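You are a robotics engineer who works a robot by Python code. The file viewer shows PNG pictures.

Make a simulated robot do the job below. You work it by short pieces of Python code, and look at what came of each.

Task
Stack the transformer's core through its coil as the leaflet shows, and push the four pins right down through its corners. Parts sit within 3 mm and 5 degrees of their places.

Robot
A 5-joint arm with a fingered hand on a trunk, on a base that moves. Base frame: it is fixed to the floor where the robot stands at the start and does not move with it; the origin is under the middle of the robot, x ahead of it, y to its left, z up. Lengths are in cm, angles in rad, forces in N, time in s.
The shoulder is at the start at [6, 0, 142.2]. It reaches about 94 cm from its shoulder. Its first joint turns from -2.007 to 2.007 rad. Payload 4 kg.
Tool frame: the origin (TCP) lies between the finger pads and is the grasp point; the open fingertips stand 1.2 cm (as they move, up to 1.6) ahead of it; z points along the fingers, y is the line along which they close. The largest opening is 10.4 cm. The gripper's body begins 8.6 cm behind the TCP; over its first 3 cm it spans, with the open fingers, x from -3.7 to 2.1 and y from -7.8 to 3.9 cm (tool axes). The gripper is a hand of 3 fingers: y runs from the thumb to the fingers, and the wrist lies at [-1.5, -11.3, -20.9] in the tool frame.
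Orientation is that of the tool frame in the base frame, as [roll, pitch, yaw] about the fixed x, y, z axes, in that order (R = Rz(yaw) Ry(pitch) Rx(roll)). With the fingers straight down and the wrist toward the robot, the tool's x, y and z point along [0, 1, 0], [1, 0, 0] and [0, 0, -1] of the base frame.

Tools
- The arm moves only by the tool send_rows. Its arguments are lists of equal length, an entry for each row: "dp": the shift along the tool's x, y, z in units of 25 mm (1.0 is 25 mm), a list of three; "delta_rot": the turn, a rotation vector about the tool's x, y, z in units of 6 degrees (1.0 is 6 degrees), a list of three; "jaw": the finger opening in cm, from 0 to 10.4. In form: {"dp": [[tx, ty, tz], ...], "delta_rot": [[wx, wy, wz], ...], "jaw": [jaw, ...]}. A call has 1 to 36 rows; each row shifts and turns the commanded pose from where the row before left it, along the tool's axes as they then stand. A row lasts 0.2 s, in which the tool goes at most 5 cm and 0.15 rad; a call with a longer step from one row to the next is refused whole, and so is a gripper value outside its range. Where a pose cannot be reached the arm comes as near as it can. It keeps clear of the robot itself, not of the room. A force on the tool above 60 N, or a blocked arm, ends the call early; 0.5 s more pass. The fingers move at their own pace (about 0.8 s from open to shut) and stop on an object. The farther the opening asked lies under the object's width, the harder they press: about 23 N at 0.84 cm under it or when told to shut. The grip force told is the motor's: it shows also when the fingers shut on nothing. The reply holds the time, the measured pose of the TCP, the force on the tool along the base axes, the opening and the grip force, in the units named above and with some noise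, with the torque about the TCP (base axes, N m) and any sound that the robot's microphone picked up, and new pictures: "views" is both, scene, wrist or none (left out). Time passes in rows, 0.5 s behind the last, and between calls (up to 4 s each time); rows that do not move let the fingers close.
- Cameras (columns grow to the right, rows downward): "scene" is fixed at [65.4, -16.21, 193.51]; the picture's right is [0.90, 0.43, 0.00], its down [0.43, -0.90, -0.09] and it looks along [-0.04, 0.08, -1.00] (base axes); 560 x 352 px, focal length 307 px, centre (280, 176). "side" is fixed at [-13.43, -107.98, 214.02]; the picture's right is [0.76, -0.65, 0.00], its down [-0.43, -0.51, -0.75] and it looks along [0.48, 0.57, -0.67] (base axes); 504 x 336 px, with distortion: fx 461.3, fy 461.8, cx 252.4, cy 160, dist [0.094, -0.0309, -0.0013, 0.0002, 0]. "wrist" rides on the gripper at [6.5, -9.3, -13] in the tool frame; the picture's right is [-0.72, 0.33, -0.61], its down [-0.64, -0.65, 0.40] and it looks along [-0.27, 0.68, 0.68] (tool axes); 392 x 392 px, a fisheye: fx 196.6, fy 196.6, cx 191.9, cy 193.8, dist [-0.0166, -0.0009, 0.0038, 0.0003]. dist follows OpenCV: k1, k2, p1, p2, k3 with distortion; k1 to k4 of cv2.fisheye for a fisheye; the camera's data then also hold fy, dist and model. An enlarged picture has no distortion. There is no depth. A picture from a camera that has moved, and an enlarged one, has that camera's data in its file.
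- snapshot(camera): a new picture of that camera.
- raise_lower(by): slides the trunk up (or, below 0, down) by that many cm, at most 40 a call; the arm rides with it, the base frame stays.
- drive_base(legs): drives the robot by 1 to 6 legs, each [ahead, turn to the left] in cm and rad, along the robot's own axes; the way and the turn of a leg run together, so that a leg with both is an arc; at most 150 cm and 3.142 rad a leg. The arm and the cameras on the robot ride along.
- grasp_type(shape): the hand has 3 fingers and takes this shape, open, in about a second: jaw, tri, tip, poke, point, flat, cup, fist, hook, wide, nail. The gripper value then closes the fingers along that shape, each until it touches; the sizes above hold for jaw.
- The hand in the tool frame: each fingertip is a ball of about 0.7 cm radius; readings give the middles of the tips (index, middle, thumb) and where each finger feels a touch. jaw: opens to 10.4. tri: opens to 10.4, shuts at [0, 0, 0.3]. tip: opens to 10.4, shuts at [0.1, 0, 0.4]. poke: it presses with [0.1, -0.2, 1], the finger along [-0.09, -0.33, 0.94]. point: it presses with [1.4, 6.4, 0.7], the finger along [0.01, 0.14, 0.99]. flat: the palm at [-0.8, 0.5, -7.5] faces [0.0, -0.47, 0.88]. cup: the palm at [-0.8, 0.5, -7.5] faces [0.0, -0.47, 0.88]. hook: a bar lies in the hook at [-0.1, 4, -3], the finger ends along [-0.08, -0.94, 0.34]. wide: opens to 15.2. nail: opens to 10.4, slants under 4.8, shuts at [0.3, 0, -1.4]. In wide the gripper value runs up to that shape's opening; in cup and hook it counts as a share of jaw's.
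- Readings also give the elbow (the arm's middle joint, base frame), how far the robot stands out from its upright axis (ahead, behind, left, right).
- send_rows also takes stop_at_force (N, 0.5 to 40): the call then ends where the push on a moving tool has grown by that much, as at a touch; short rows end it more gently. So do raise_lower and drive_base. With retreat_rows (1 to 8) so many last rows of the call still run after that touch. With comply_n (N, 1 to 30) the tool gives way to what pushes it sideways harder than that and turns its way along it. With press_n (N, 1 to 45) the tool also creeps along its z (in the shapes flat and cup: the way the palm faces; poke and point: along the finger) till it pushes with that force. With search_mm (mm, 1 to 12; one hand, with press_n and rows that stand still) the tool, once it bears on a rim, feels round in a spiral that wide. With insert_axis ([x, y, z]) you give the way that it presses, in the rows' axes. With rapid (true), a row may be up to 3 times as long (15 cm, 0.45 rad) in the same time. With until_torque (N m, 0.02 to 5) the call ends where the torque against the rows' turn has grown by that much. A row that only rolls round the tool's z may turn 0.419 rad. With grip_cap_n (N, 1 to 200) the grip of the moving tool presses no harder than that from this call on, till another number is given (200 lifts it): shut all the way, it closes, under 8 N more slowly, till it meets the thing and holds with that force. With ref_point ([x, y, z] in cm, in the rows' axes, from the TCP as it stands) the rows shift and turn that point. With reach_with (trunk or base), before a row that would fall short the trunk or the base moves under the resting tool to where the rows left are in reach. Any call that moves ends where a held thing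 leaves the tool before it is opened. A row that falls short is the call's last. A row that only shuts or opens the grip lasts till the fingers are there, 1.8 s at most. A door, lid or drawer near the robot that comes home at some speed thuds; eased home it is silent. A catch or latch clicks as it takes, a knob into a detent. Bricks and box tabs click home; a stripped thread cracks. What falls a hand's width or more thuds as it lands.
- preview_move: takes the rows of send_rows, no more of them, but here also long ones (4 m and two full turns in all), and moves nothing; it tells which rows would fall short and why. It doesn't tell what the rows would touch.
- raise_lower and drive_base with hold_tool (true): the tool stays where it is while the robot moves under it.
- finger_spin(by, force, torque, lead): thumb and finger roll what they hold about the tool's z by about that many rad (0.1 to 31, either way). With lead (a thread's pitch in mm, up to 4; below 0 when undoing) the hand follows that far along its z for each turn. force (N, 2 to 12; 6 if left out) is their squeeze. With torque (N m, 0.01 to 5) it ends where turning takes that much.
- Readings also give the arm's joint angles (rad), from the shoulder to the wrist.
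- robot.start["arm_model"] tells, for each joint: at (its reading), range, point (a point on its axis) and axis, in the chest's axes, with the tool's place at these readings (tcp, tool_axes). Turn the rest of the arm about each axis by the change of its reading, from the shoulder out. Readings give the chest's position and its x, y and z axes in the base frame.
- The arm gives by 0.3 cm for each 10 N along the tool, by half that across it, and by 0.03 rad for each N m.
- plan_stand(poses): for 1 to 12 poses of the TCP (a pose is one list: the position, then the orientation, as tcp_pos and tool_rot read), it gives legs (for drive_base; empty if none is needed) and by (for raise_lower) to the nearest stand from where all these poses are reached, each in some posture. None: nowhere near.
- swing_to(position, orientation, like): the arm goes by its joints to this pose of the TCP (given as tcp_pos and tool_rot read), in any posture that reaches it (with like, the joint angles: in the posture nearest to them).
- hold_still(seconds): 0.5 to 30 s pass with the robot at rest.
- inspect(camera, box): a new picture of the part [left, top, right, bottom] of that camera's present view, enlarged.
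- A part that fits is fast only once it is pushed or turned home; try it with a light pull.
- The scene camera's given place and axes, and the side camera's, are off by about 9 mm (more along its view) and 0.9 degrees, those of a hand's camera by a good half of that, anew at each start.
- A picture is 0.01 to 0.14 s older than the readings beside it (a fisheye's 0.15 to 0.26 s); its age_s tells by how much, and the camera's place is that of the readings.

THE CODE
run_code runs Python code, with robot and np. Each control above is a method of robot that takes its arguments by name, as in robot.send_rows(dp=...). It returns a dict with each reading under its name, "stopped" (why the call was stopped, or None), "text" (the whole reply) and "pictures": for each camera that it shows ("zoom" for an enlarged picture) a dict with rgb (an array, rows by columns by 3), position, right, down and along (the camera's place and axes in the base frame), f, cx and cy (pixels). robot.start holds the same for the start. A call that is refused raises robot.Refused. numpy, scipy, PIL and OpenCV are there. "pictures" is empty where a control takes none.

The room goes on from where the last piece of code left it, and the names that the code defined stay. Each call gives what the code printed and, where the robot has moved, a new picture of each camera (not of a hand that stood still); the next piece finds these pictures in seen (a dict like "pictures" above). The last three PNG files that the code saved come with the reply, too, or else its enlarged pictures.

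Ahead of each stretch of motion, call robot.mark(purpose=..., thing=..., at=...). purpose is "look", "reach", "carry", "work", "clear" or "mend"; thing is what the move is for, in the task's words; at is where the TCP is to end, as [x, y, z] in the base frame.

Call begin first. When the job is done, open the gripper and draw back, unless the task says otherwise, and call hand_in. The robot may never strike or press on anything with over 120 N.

Request:
begin()

```text
The code runs in /workdir/runs/start0.
time: 0.0
tcp_pos: [30.86, -13.94, 95.6]
tool_rot: [2.646, -0.039, 0.979]
wrist_force: [0.4, -0.7, 0.3]
wrist_torque: [0.02, -0.03, 0.0]
opening: 10.37
grasp_force: 0.0
shape: jaw
fingertips: [[0.61, 5.86, 0.25], [-1.08, 5.85, 0.35], [-0.07, -5.94, 0.17]]
joint angles: [0.572, 1.695, 0.0, 2.316, 0.0, -2.011, 0.044]
elbow: [33.92, -18.5, 134.22]
trunk travel left (down, up): [-93.5, 5.5]
robot x, y, heading: [0.03, -0.35, 0.0]
stands out: [42.4, 28.6, 32.6, 32.6]
chest position: [0.07, -0.06, 142.09]
chest axes: [[1.0, 0.0, 0.0], [0.0, 1.0, 0.0], [0.0, 0.0, 1.0]]
at 0 s; pictures: scene, wrist, side
```

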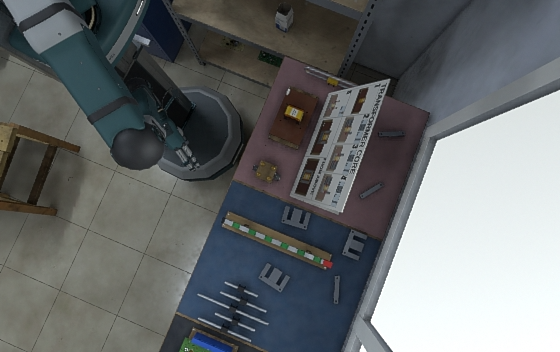

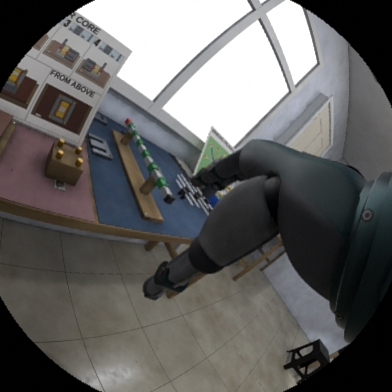

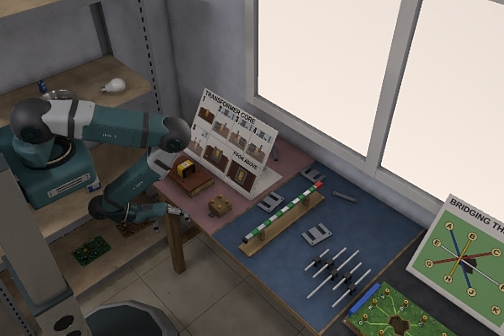

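```python
import numpy as np, cv2, json
from PIL import Image
print({k:v for k,v in robot.start.items() if k!='pictures'})
for c,p in robot.start['pictures'].items(): print(c,{k:v for k,v in p.items() if k!='rgb'})
r=robot.inspect(camera='side',box=[180,80,290,200]); Image.fromarray(r['pictures']['zoom']['rgb']).save('a.png'); print({k:v for k,v in r['pictures']['zoom'].items() if k!='rgb'}, r['pictures']['zoom']['rgb'].shape)
r=robot.inspect(camera='scene',box=[270,70,410,220]); Image.fromarray(r['pictures']['zoom']['rgb']).save('b.png')
r=robot.inspect(camera='wrist',box=[0,10,140,150]); Image.fromarray(r['pictures']['zoom']['rgb']).save('c.png')
```

```text
{'stopped': None, 'text': 'time: 0.0\ntcp_pos: [30.86, -13.94, 95.6]\ntool_rot: [2.646, -0.039, 0.979]\nwrist_force: [0.4, -0.7, 0.3]\nwrist_torque: [0.02, -0.03, 0.0]\nopening: 10.37\ngrasp_force: 0.0\nshape: jaw\nfingertips: [[0.61, 5.86, 0.25], [-1.08, 5.85, 0.35], [-0.07, -5.94, 0.17]]\njoint angles: [0.572, 1.695, 0.0, 2.316, 0.0, -2.011, 0.044]\nelbow: [33.92, -18.5, 134.22]\ntrunk travel left (down, up): [-93.5, 5.5]\nrobot x, y, heading: [0.03, -0.35, 0.0]\nstands out: [42.4, 28.6, 32.6, 32.6]\nchest position: [0.07, -0.06, 142.09]\nchest axes: [[1.0, 0.0, 0.0], [0.0, 1.0, 0.0], [0.0, 0.0, 1.0]]', 'time': 0.0, 'tcp_pos': [30.86, -13.94, 95.6], 'tool_rot': [2.646, -0.039, 0.979], 'wrist_force': [0.4, -0.7, 0.3], 'wrist_torque': [0.02, -0.03, 0.0], 'opening': 10.37, 'grasp_force': 0.0, 'shape': 'jaw', 'fingertips': [[0.61, 5.86, 0.25], [-1.08, 5.85, 0.35], [-0.07, -5.94, 0.17]], 'joint angles': [0.572, 1.695, 0.0, 2.316, 0.0, -2.011, 0.044], 'elbow': [33.92, -18.5, 134.22], 'trunk travel left (down, up)': [-93.5, 5.5], 'robot x, y, heading': [0.03, -0.35, 0.0], 'stands out': [42.4, 28.6, 32.6, 32.6], 'chest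 position': [0.07, -0.06, 142.09], 'chest axes': [[1.0, 0.0, 0.0], [0.0, 1.0, 0.0], [0.0, 0.0, 1.0]], 'arm_model': {'at': [0.57247, 1.69524, 0.0, 2.31623, 0.0, -2.0101, 0.04398], 'range': [[-1.95477, 1.95477], [-0.31416, 2.70526], [0.0, 0.0], [0.03491, 2.56563], [0.0, 0.0], [-2.00713, 2.00713], [-3.00197, 3.00197]], 'point': [[6.0, 0.0, -9.99], [6.0, 0.0, 0.01], [14.49, -5.47, -1.26], [33.91, -17.99, -7.91], [28.65, -14.6, -18.09], [13.16, -4.62, -33.64], [18.51, -8.06, -36.56]], 'axis': [[0.0, 0.0, -1.0], [0.5417, 0.8406, 0.0], [0.0, 0.0, 0.0], [0.5417, 0.8406, 0.0], [0.0, 0.0, 0.0], [0.5417, 0.8406, 0.0], [0.7639, -0.4922, -0.4174]], 'slides': [False, False, False, False, False, False, False], 'tcp': [30.83, -14.02, -46.61], 'tool_axes': [[0.5566, 0.8298, 0.04], [0.7206, -0.5062, 0.4738], [0.4135, -0.2349, -0.8797]]}}
scene {'position': array([ 65.4 , -16.21, 193.51]), 'right': array([0.9039, 0.4278, 0.    ]), 'down': array([ 0.426 , -0.9001, -0.0915]), 'along': array([-0.0391,  0.0827, -0.9958]), 'f': 306.8, 'cx': 280.0, 'cy': 176.0, 'age_s': 0.107}
wrist {'position': array([ 22.43,  -0.72, 102.57]), 'right': array([-0.4205, -0.6172,  0.665 ]), 'down': array([-0.6594, -0.2955, -0.6913]), 'along': array([ 0.6231, -0.7292, -0.2827]), 'f': 196.6, 'cx': 191.9, 'cy': 193.8, 'fy': 196.6, 'dist': array([-0.0166, -0.0009,  0.0038,  0.0003]), 'model': 'fisheye', 'age_s': 0.226}
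side {'position': array([ -13.43, -107.98,  214.02]), 'right': array([ 0.7637, -0.6456,  0.    ]), 'down': array([-0.4303, -0.5091, -0.7454]), 'along': array([ 0.4812,  0.5693, -0.6666]), 'f': 461.3, 'cx': 252.4, 'cy': 160.0, 'fy': 461.8, 'dist': array([ 0.094 , -0.0309, -0.0013,  0.0002,  0.    ]), 'model': 'radial', 'age_s': 0.121}
{'position': array([ -13.43, -107.98,  214.02]), 'right': array([ 0.7637, -0.6456,  0.    ]), 'down': array([-0.4303, -0.5091, -0.7454]), 'along': array([ 0.4812,  0.5693, -0.6666]), 'f': 1279.2, 'cx': 300.0, 'cy': 220.8, 'age_s': 0.121} (332, 504, 3)
at 0 s; pictures: a.png, b.png, c.png
```

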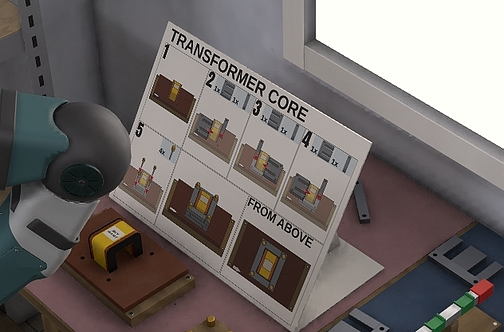

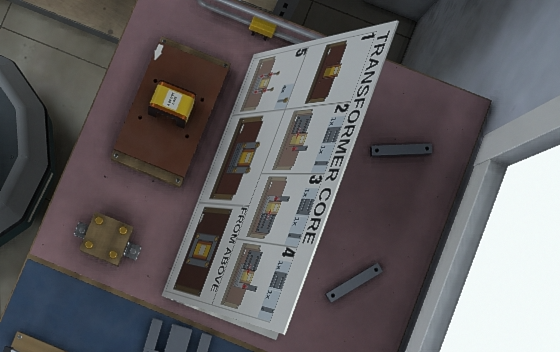

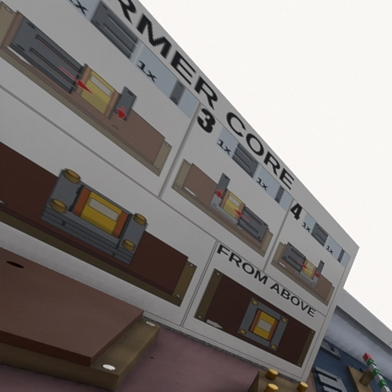

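```python
def zoom(cam,box,name=None,scale=1):
    r=robot.inspect(camera=cam,box=[float(b) for b in box]); p=r['pictures']['zoom']
    if name:
        im=Image.fromarray(p['rgb'])
        if scale!=1: im=im.resize((int(im.width*scale),int(im.height*scale)),Image.LANCZOS)
        im.save(name)
    return p
p=zoom('side',[188,90,252,160],'a.png',2); print(p['f'],p['rgb'].shape)
p=zoom('side',[220,110,284,180],'b.png',2)
p=zoom('side',[180,130,264,200],'c.png',2)
```

```text
2193.7 (332, 504, 3)
at 0 s; pictures: a.png, b.png, c.png
```

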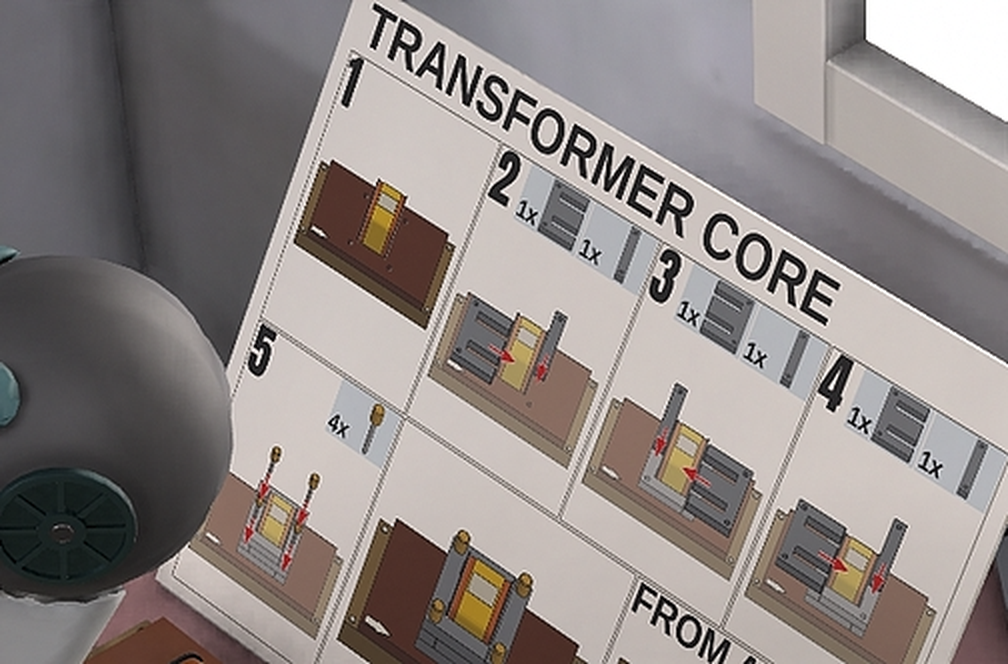

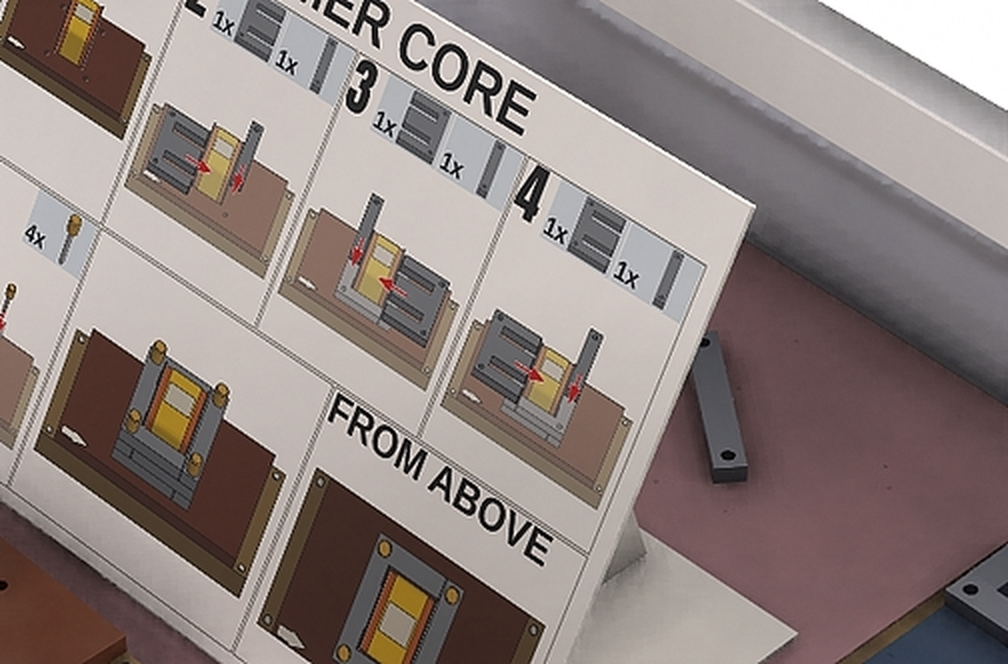

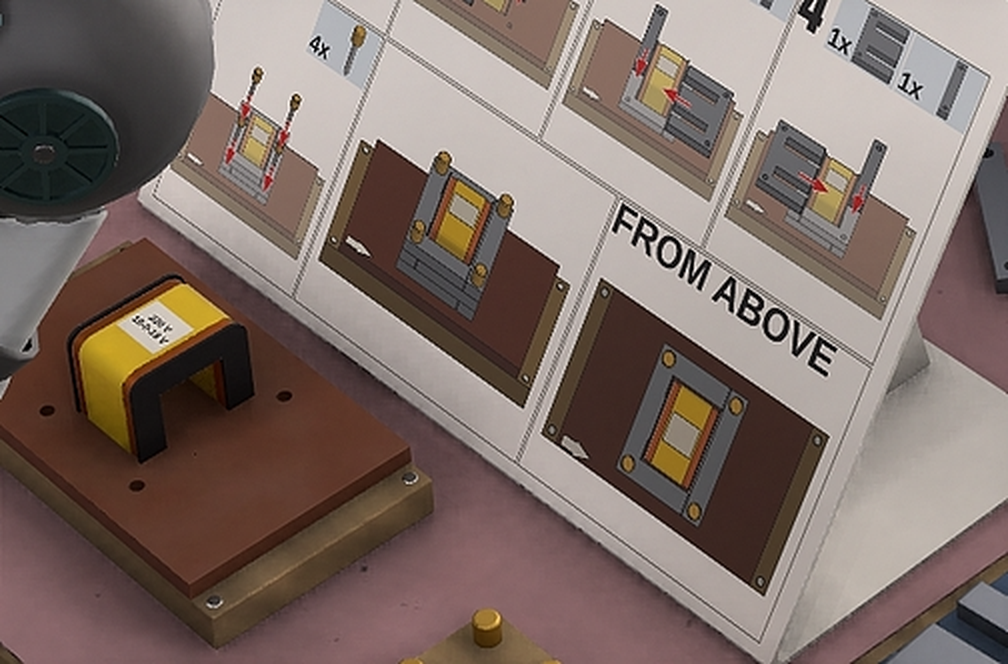

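```python
p=zoom('scene',[255,85,325,155],'a.png',2); print(p['f'],p['rgb'].shape)
p=zoom('scene',[240,150,320,235],'b.png',2)
p=zoom('scene',[240,195,380,310],'c.png',2)
```

```text
1542.6 (352, 560, 3)
at 0 s; pictures: a.png, b.png, c.png
```

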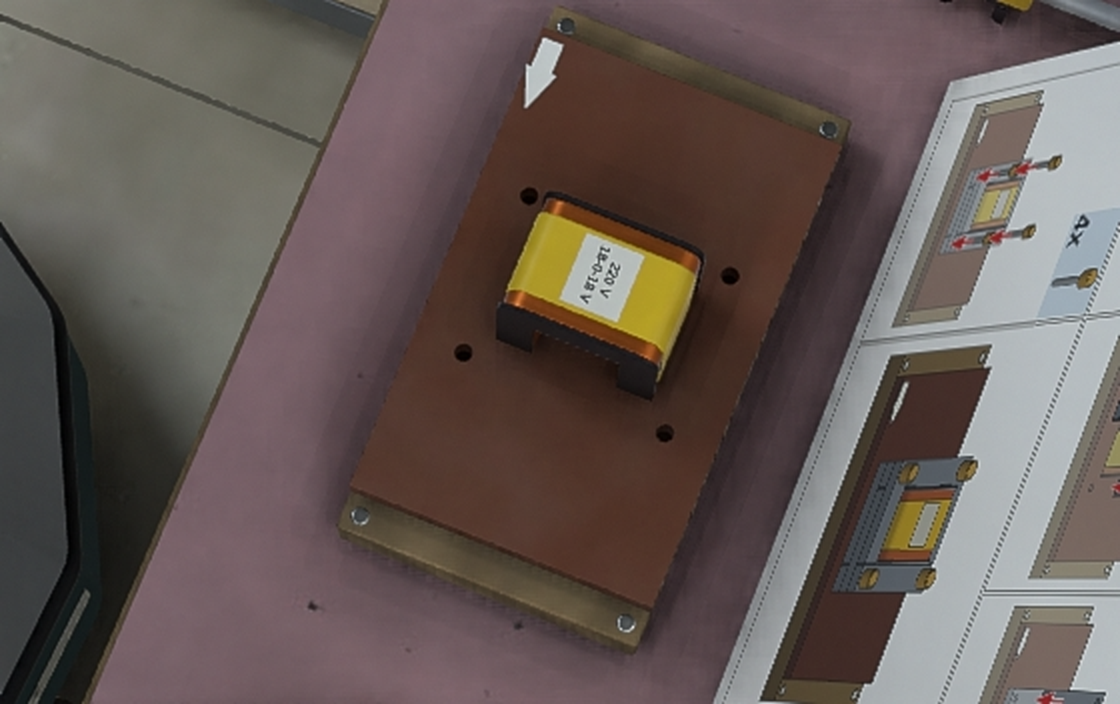

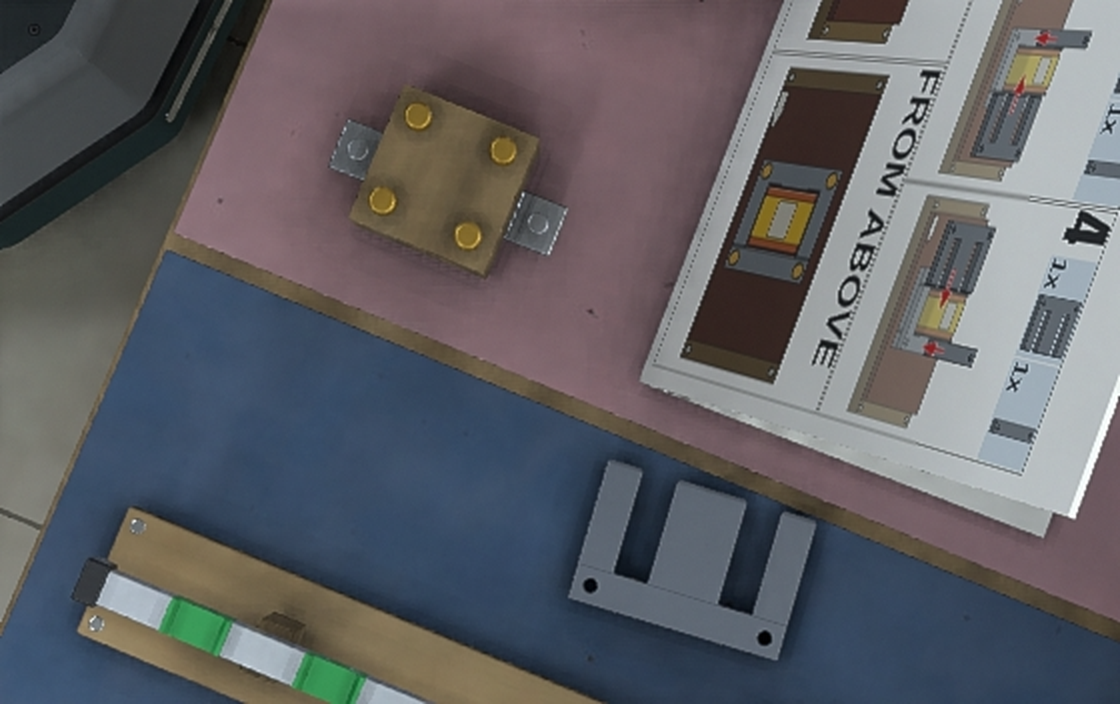

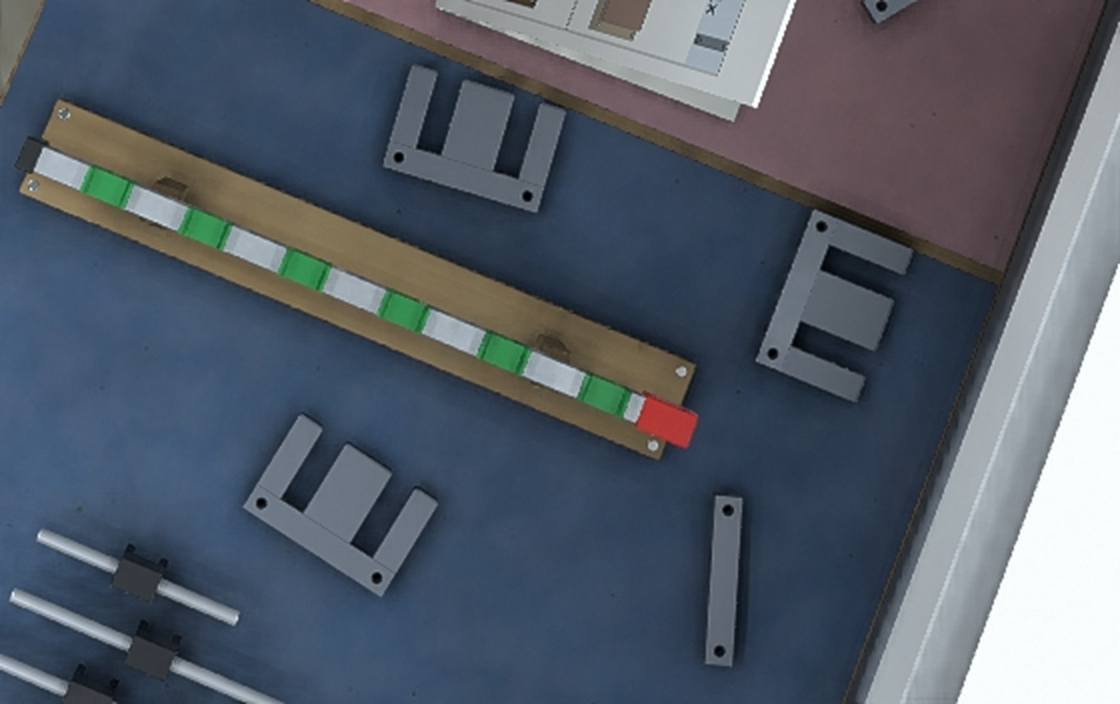

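```python
p=zoom('side',[160,150,244,226],'a.png',2); print(p['f'],p['rgb'].shape)
p=zoom('side',[235,150,365,255],'b.png',2)
p=zoom('wrist',[35,125,115,205],'c.png',2)
```

```text
2018.8 (332, 504, 3)
at 0 s; pictures: a.png, b.png, c.png
```

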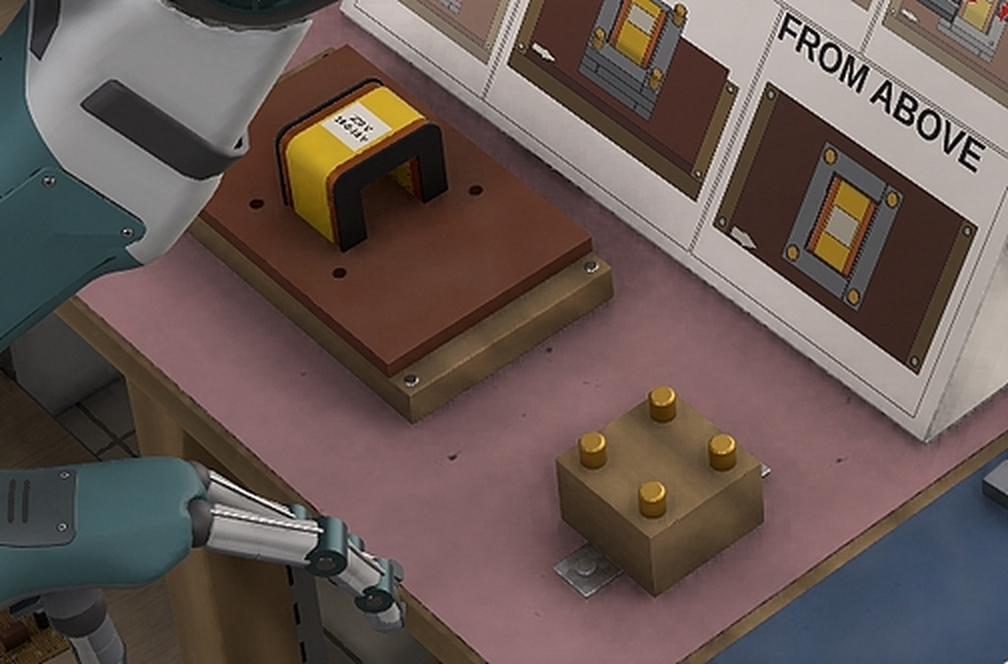

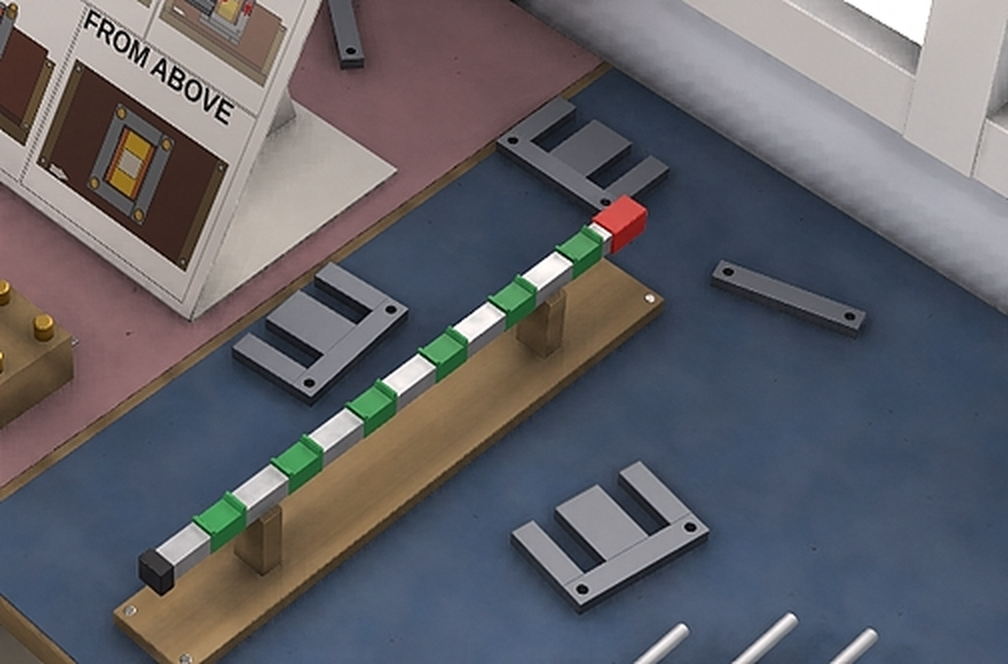

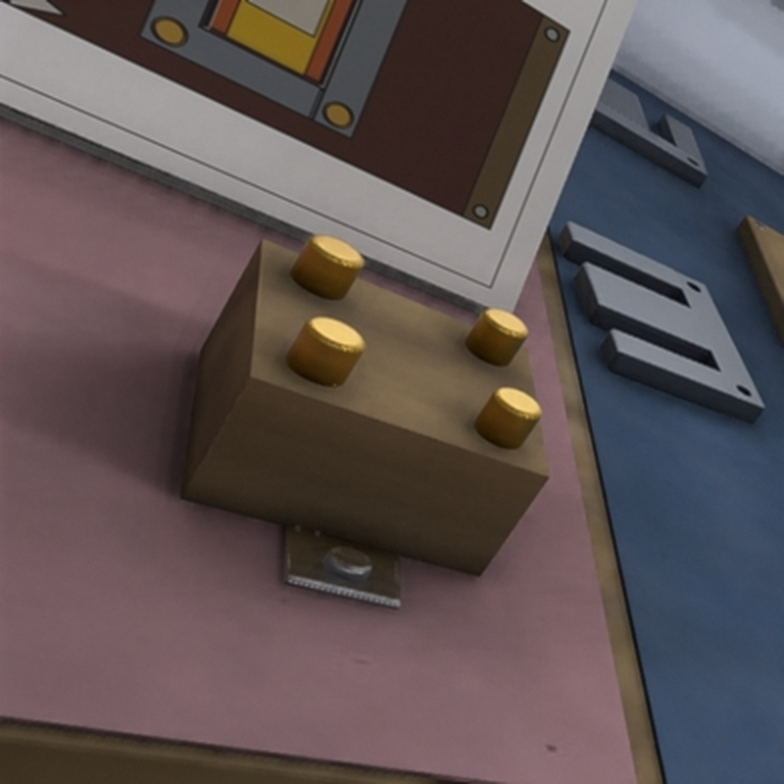

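```python
from scipy.spatial.transform import Rotation as Rot
from scipy.optimize import least_squares
np.set_printoptions(precision=3,suppress=True,linewidth=160)
def ray(p,uv):
    d=np.array([(uv[0]-p['cx'])/p['f'],(uv[1]-p['cy'])/p.get('fy',p['f'])])
    if p.get('model')=='fisheye':
        d=cv2.fisheye.undistortPoints(d.reshape(1,1,2),np.eye(3),np.array(p['dist']).reshape(4,1)).ravel()
    elif p.get('model')=='radial':
        d=cv2.undistortPoints(d.reshape(1,1,2),np.eye(3),np.array(p['dist'])).ravel()
    v=d[0]*np.array(p['right'])+d[1]*np.array(p['down'])+np.array(p['along'])
    return np.array(p['position'],float),v/np.linalg.norm(v)
def onz(p,uv,z):
    o,v=ray(p,uv); return o+v*(z-o[2])/v[2]
def tri(rs):
    A=np.zeros((3,3));b=np.zeros(3)
    for o,v in rs:
        M=np.eye(3)-np.outer(v,v);A+=M;b+=M@o
    X=np.linalg.solve(A,b)
    return X,[float(np.linalg.norm(np.cross(X-o,v))) for o,v in rs]
def proj(p,X):
    d=np.asarray(X,float)-p['position']
    x,y,z=d@p['right'],d@p['down'],d@p['along']
    if p.get('model')=='fisheye':
        r=np.hypot(x,y);th=np.arctan2(r,z);k=p['dist'];td=th*(1+k[0]*th**2+k[1]*th**4+k[2]*th**6+k[3]*th**8)
        return np.stack([p['cx']+p['f']*td*x/r,p['cy']+p['fy']*td*y/r],-1)
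    return np.stack([p['cx']+p['f']*x/z,p['cy']+p['f']*y/z],-1)
Z={}
Z['sc1']=zoom('scene',[255,85,325,155]); Z['sc2']=zoom('scene',[240,150,320,235]); Z['sc3']=zoom('scene',[240,195,380,310])
Z['si1']=zoom('side',[160,150,244,226]); Z['si2']=zoom('side',[235,150,365,255]); Z['w1']=zoom('wrist',[35,125,115,205])
def h(u,v): return ((u+0.5)/2-0.5,(v+0.5)/2-0.5)
L={'hole_near_right':[('sc1',463,352),('si1',339,272)],
'hole_far_right':[('sc1',665,433),('si1',476,190)],
'hole_near_left':[('sc1',529,196),('si1',257,203)],
'screw_nr':[('sc1',360,515),('si1',411,380)],
'screw_fr':[('sc1',626,623),('si1',590,266)],
'pin_nl':[('sc2',418,115),('si1',593,442),('w1',333,335)],
'pin_fl':[('sc2',503,149),('si1',663,396),('w1',335,252)],
'pin_nr':[('sc2',382,199),('si1',652,491),('w1',517,403)],
'pin_fr':[('sc2',468,235),('si1',723,444),('w1',504,323)],
'E1a':[('sc3',398,157),('si2',309,383),('w1',743,391)],
'E1b':[('sc3',527,196),('si2',390,309),('w1',694,287)],
'E2a':[('sc3',261,503),('si2',582,589)],
'E2b':[('sc3',377,578),('si2',691,527)],
'E3a':[('sc3',821,226),('si2',513,140)],
'E3b':[('sc3',773,353),('si2',606,202)],
'I1a':[('sc3',728,510),('si2',727,271)],
'I1b':[('sc3',719,651),('si2',850,316)],
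'rail_red':[('sc3',668,420),('si2',622,213)],
'rail_blk':[('sc3',28,155),('si2',157,562)],
'railscrew':[('sc3',681,371),('si2',650,298)],
'leaf_br':[('sc2',641,380),('si1',927,440),('w1',513,312)],
}
for k,v in L.items():
    X,e=tri([ray(Z[c],h(a,b)) for c,a,b in v]); print(k,X,np.round(e,2))
p=zoom('scene',[345,110,425,210],'a.png',2); Z['sc4']=p
p=zoom('scene',[270,50,400,130],'b.png',2); Z['sc5']=p
```

```text
hole_near_right [51.924 12.154 82.643] [0.46 0.46]
hole_far_right [59.932 12.527 82.764] [0.43 0.43]
hole_near_left [51.592 18.547 82.602] [0.48 0.48]
screw_nr [51.017  5.213 81.568] [0.41 0.41]
screw_fr [61.573  5.731 81.792] [0.45 0.45]
pin_nl [53.548 -5.31  84.607] [0.55 0.3  0.5 ]
pin_fl [57.527 -5.075 84.687] [0.55 0.28 0.55]
pin_nr [53.749 -9.342 84.661] [0.47 0.31 0.43]
pin_fr [57.786 -9.108 84.687] [0.52 0.3  0.51]
E1a [ 69.111 -20.508  80.762] [0.54 0.26 0.58]
E1b [ 77.003 -19.222  80.907] [0.62 0.26 0.67]
E2a [ 70.264 -42.469  80.946] [0.17 0.17]
E2b [ 78.226 -43.418  81.039] [0.13 0.13]
E3a [ 93.11  -13.858  81.521] [0.23 0.23]
E3b [ 93.627 -21.797  81.42 ] [0.19 0.19]
I1a [ 94.915 -31.078  81.497] [0.19 0.19]
I1b [ 97.785 -38.579  81.476] [0.11 0.11]
rail_red [ 88.323 -27.297  87.948] [0.08 0.08]
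rail_blk [ 49.906 -29.394  87.297] [0.22 0.22]
railscrew [ 91.28  -26.355  77.363] [1.35 1.35]
leaf_br [ 67.332 -11.417  80.403] [0.49 0.3  0.64]
at 0 s; pictures: a.png, b.png
```

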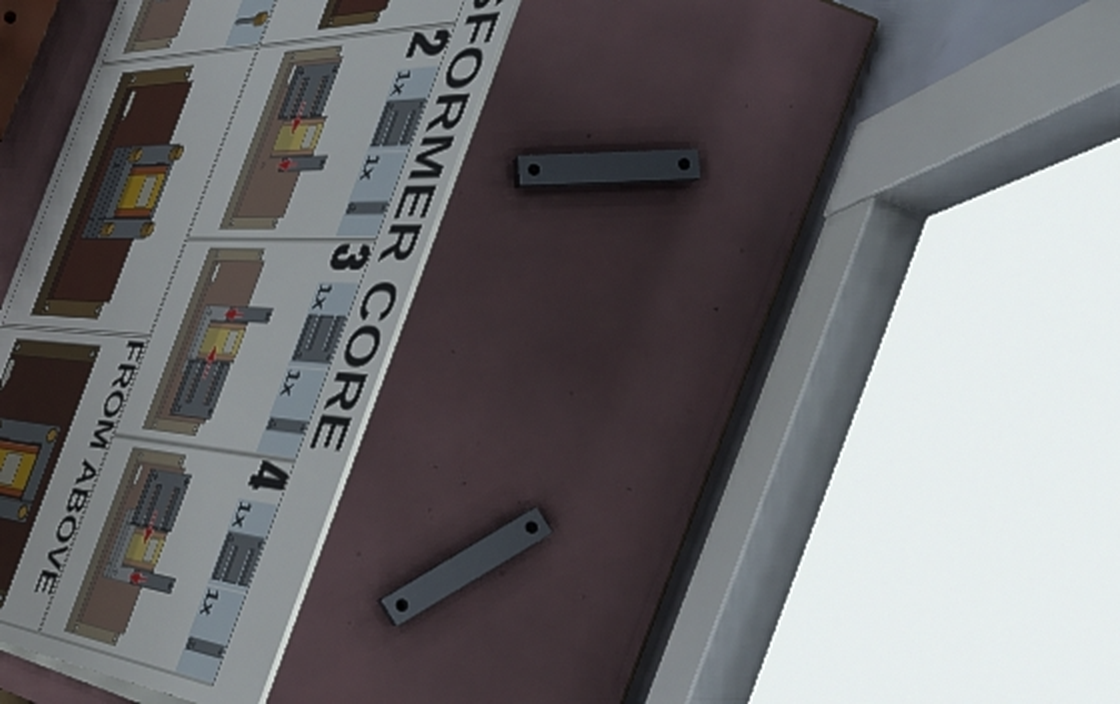

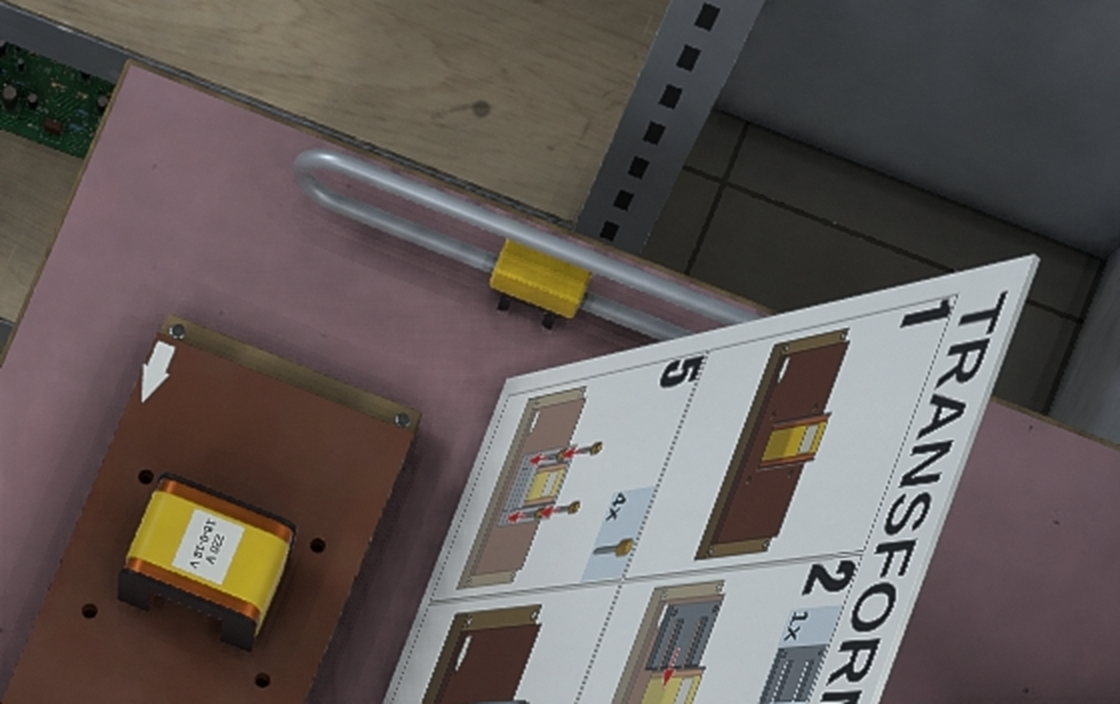

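```python
Z['si_all']=zoom('side',[0,0,504,336],'a.png',2.5)
Z['sc_all']=zoom('scene',[0,0,560,352],'b.png',2.3)
Z['si_base']=zoom('side',[0,150,280,336],'c.png',2.3)
for k in ['si_all','sc_all','si_base']: print({a:b for a,b in Z[k].items() if a in('f','cx','cy')},Z[k]['rgb'].shape)
```

```text
{'f': 461.3, 'cx': 252.3, 'cy': 157.8} (332, 504, 3)
{'f': 306.8, 'cx': 280.0, 'cy': 176.0} (352, 560, 3)
{'f': 832.8, 'cx': 449.4, 'cy': 17.9} (332, 504, 3)
at 0 s; pictures: a.png, b.png, c.png
```

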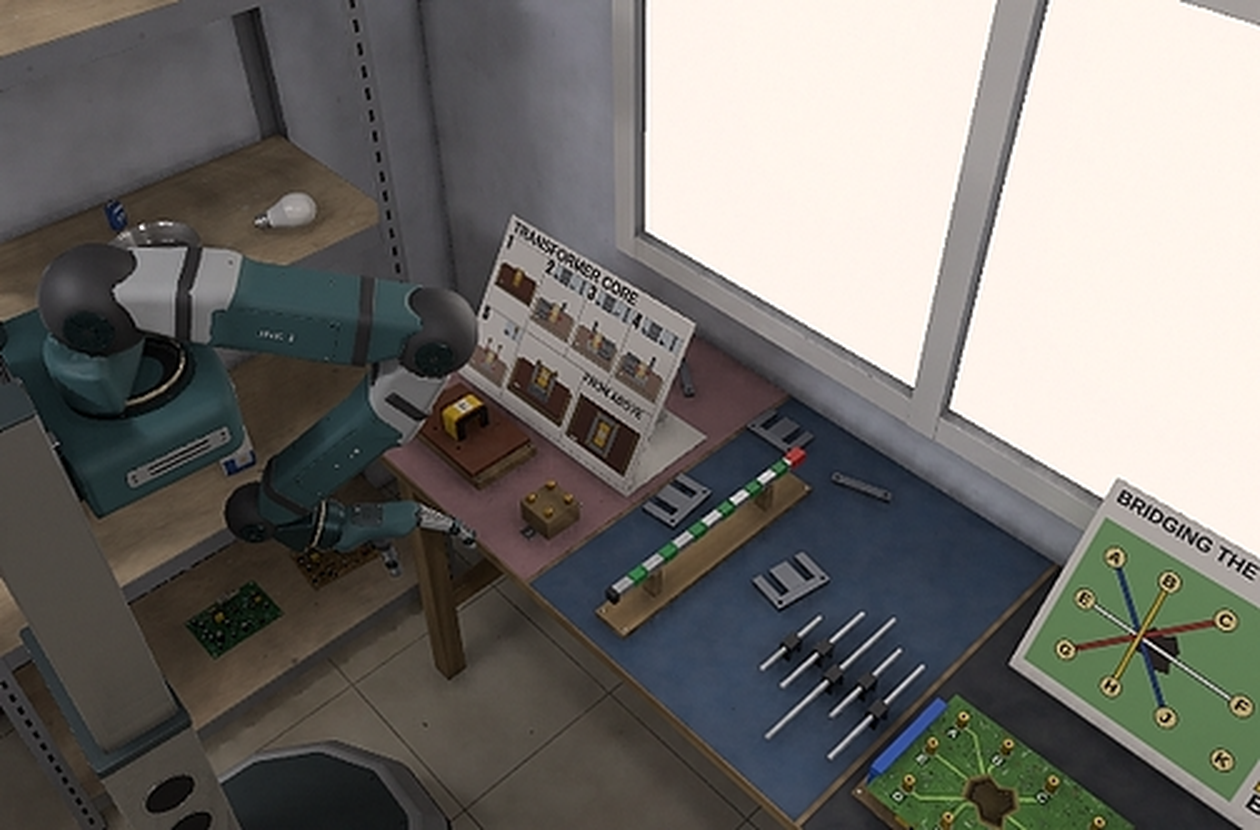

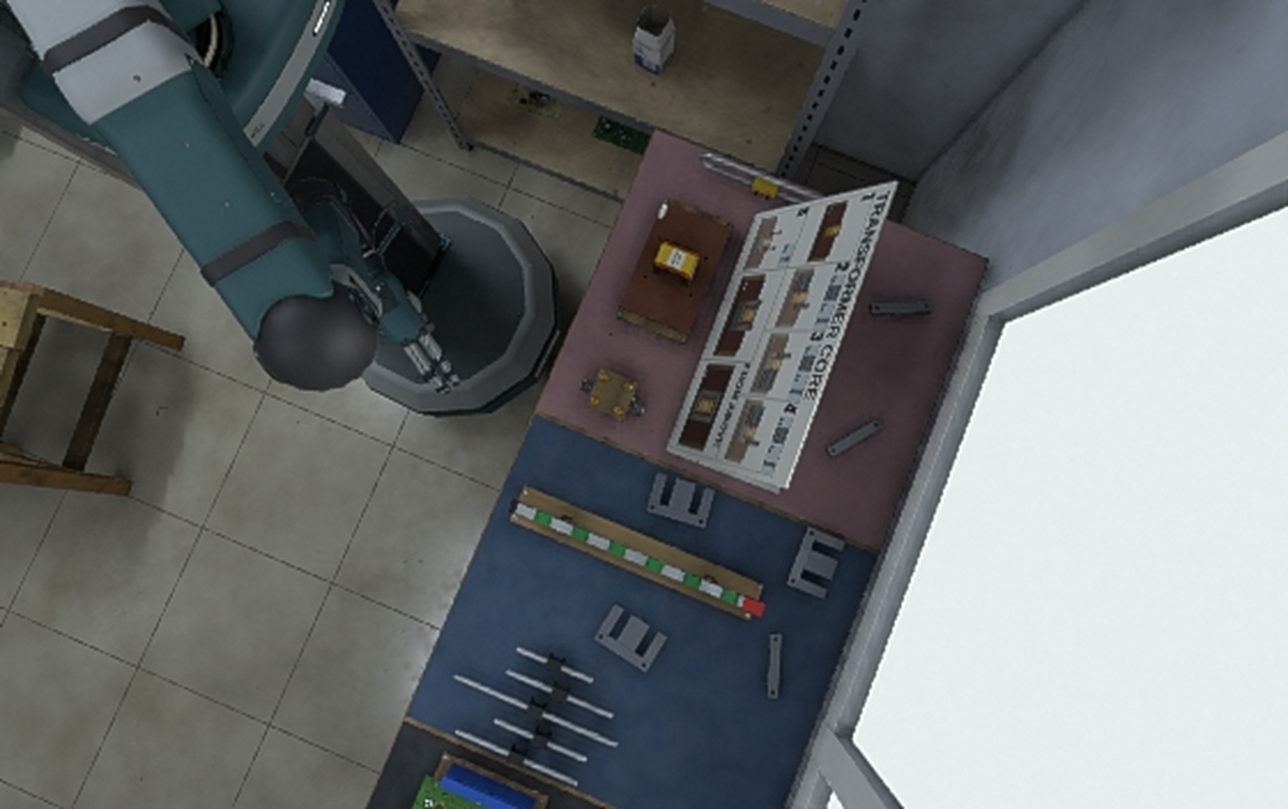

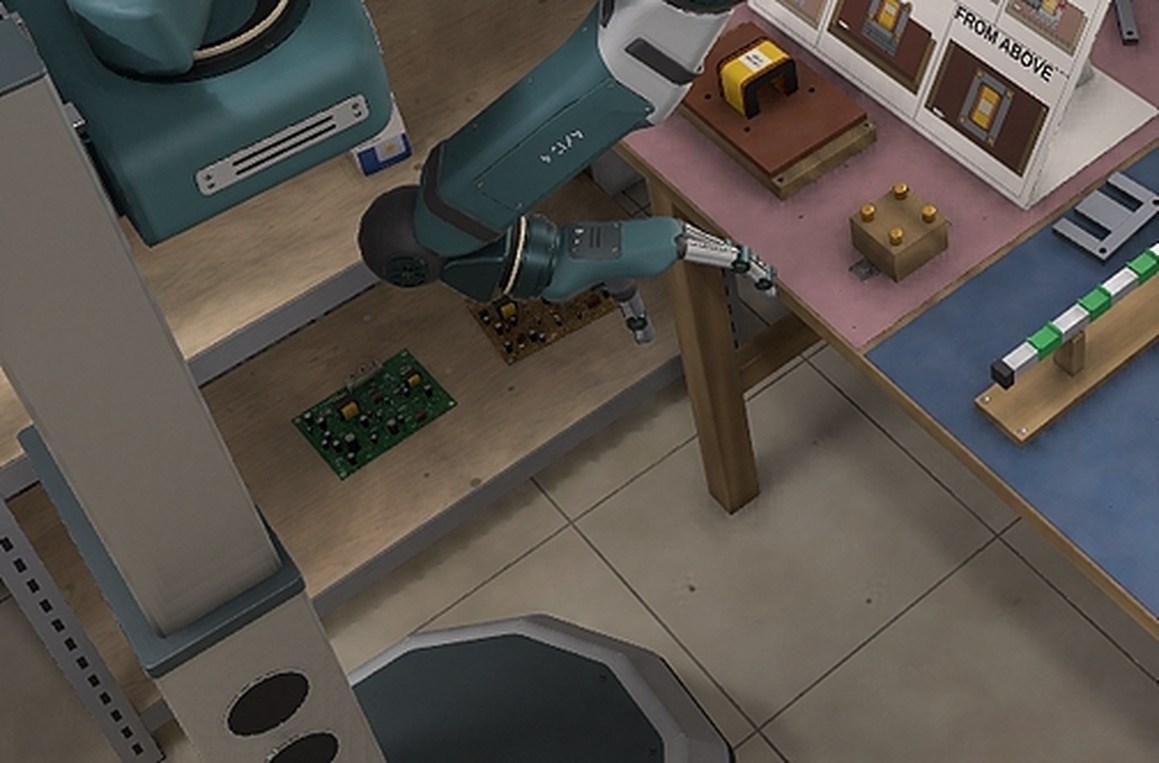

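```python
def hs(u,v,s): return ((u+0.5)/s-0.5,(v+0.5)/s-0.5)
sa=lambda u,v: ray(Z['sc_all'],hs(u,v,2.3)); si=lambda u,v: ray(Z['si_all'],hs(u,v,2.5)); sb=lambda u,v: ray(Z['si_base'],hs(u,v,2.3))
def atz(r,z): return r[0]+r[1]*(z-r[0][2])/r[1][2]
print('leaflet TL',tri([sa(895,182),si(513,215)]))
print('leaflet TR',tri([sa(789,486),si(696,322)]))
print('leaflet BR',tri([sa(668,451),si(629,494)]))
print('leaflet BL',atz(sa(756,214),80.3))
print('leaflet foot back',atz(si(706,437),80.3),atz(sa(780,492),80.3))
print('table corners',atz(sa(655,130),80.2),atz(sa(989,259),80.2),atz(sa(534,415),80.2),atz(sa(404,719),80.2),atz(si(800,826),80.2),atz(si(1060,568),80.2))
print('leg foot',atz(sb(733,514),0),atz(sb(759,492),0),atz(sb(710,491),0))
print('shelf post foot',atz(sa(468,148),0), 'bin',atz(sa(400,143),0))
print('shelf post right', tri([sa(800,160),si(398,270)]))
print('sawhorse feet',atz(sa(183,345),0),atz(sa(130,490),0))
for z in (60,70,80): print('sawhorse top',z,atz(sa(35,290),z))
for z in (10,20,25): print('base rim',z,atz(sa(558,310),z),atz(sa(490,412),z),atz(sa(420,412),z),atz(sa(470,200),z),atz(sb(540,615),z),atz(sb(735,750),z))
for z in (20,25): print('column foot',z,atz(sa(450,245),z),atz(sa(425,300),z))
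for k,uv in dict(I2a=(534,169),I2b=(684,163),I3a=(402,605),I3b=(531,527)).items(): print(k,onz(Z['sc4'],h(*uv),81.3))
print('I3a',tri([ray(Z['sc4'],h(402,605)),ray(Z['si2'],h(350,51))]))
print('dipole',atz(ray(Z['sc5'],h(305,165)),85),atz(ray(Z['sc5'],h(540,275)),82))
Z['w_all']=zoom('wrist',[100,200,260,330],'a.png',2)
Z['w2']=zoom('wrist',[90,100,250,260],'b.png',2)
```

```text
leaflet TL (array([ 78.194,  30.619, 107.06 ]), [0.47759824766477077, 0.47759824766476566])
leaflet TR (array([ 81.995, -10.308, 106.976]), [0.15951472449161522, 0.15951472449162377])
leaflet BR (array([ 67.418, -11.808,  80.698]), [0.058188215943634304, 0.05818821594361942])
leaflet BL [63.996 29.777 80.3  ]
leaflet foot back [85.851 -9.816 80.3  ] [ 86.37  -10.099  80.3  ]
table corners [42.724 35.759 80.2  ] [101.776  39.27   80.2  ] [ 45.504 -15.82   80.2  ] [ 48.119 -66.844  80.2  ] [ 47.753 -67.648  80.2  ] [107.02  -64.449  80.2  ]
leg foot [50.751 29.275  0.   ] [55.296 29.929  0.   ] [50.416 34.261  0.   ]
shelf post foot [-19.21   44.915   0.   ] bin [-37.401  37.945   0.   ]
shelf post right (array([62.813, 35.679, 98.819]), [5.0331418136282124, 5.033141813628203])
sawhorse feet [-65.234 -39.728   0.   ] [-59.018 -81.016   0.   ]
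sawhorse top 60 [-55.711 -35.218  60.   ]
sawhorse top 70 [-46.639 -33.794  70.   ]
sawhorse top 80 [-37.568 -32.37   80.   ]
base rim 10 [26.639 12.139 10.   ] [ 22.453 -19.784  10.   ] [  5.943 -27.598  10.   ] [-7.85  29.023 10.   ] [22.2   25.842 10.   ] [30.481 -3.621 10.   ]
base rim 20 [28.751 10.594 20.   ] [ 24.793 -19.59   20.   ] [  9.183 -26.978  20.   ] [-3.859 26.558 20.   ] [20.453 19.283 20.   ] [28.329 -8.736 20.   ]
base rim 25 [29.807  9.822 25.   ] [ 25.963 -19.492  25.   ] [ 10.803 -26.668  25.   ] [-1.863 25.325 25.   ] [19.58  16.004 25.   ] [ 27.253 -11.294  25.   ]
column foot 20 [-3.169 13.929 20.   ] [-2.462 -1.362 20.   ]
column foot 25 [-1.193 13.061 25.   ] [-0.507 -1.79  25.   ]
I2a [88.315 23.423 81.3  ]
I2b [95.352 27.111 81.3  ]
I3a [91.337 -0.592 81.3  ]
I3b [95.762  5.985 81.3  ]
I3a (array([91.018, -0.388, 81.442]), [0.36199244558843807, 0.36199244558842286])
dipole [52.552 32.687 85.   ] [63.556 33.907 82.   ]
at 0 s; pictures: a.png, b.png
```

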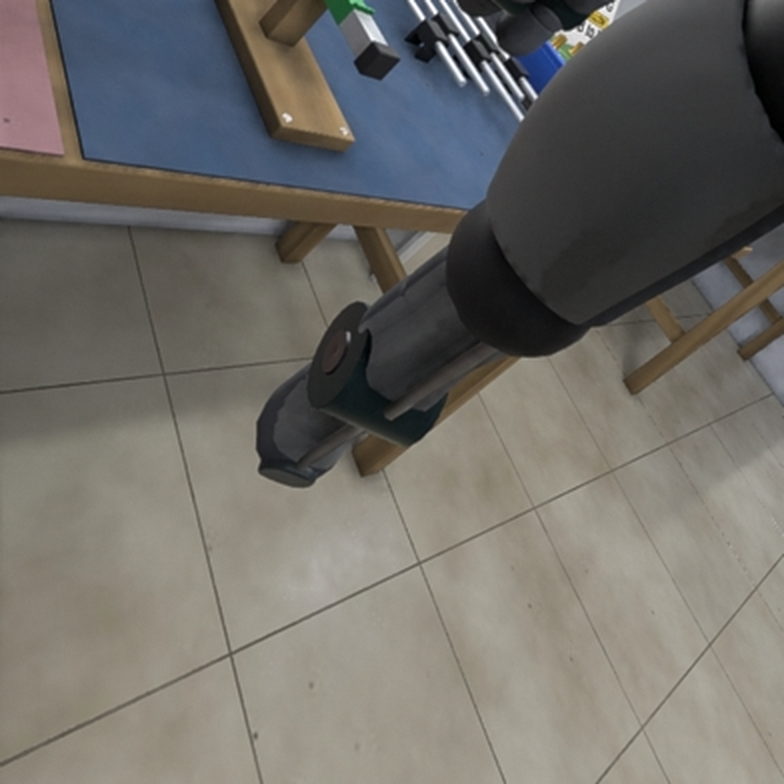

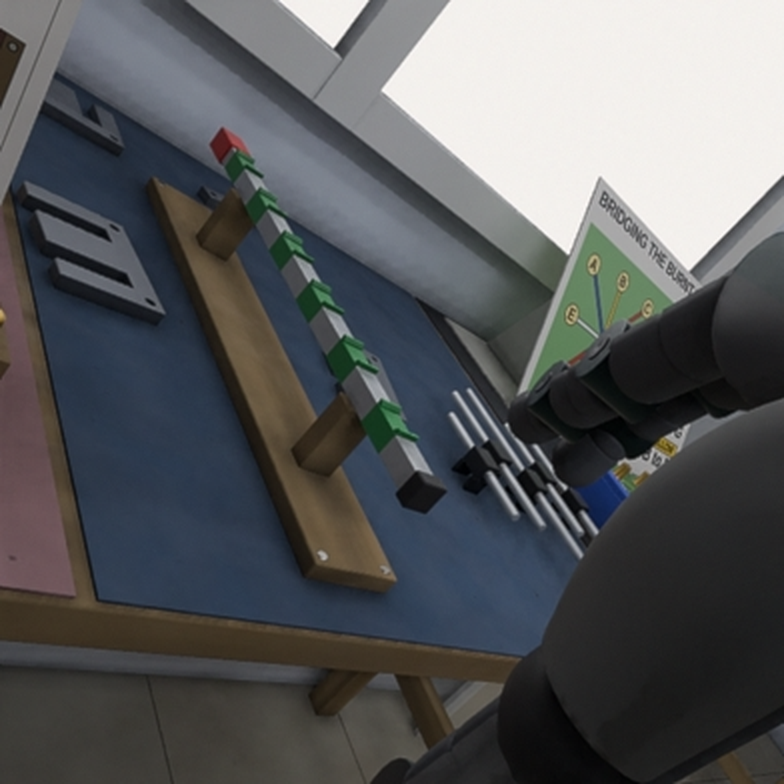

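```python
print('right leg',atz(ray(Z['w_all'],h(368,475)),0),'far leg',atz(ray(Z['w_all'],h(290,262)),0),'sawhorse?',atz(ray(Z['w_all'],h(635,392)),0))
def crop(p,box,name,s=4):
    im=Image.fromarray(p['rgb']).crop(box); im=im.resize((im.width*s,im.height*s),Image.BICUBIC); im.save(name)
Z['si_coil']=zoom('side',[165,150,205,185]); print(Z['si_coil']['f'])
crop(Z['si_coil'],(152,66,372,266),'a.png',5)
Z['si_pin']=zoom('side',[190,125,215,150]); crop(Z['si_pin'],(130,60,370,280),'b.png',5)
Z['w_E1']=zoom('wrist',[88,130,128,170],'c.png',2.5); print(Z['w_E1']['f'])
```

```text
right leg [  59.702 -109.754    0.   ] far leg [ 104.803 -107.651    0.   ] sawhorse? [  68.266 -229.782    0.   ]
4382.1
1426.7
at 0 s; pictures: a.png, b.png, c.png
```

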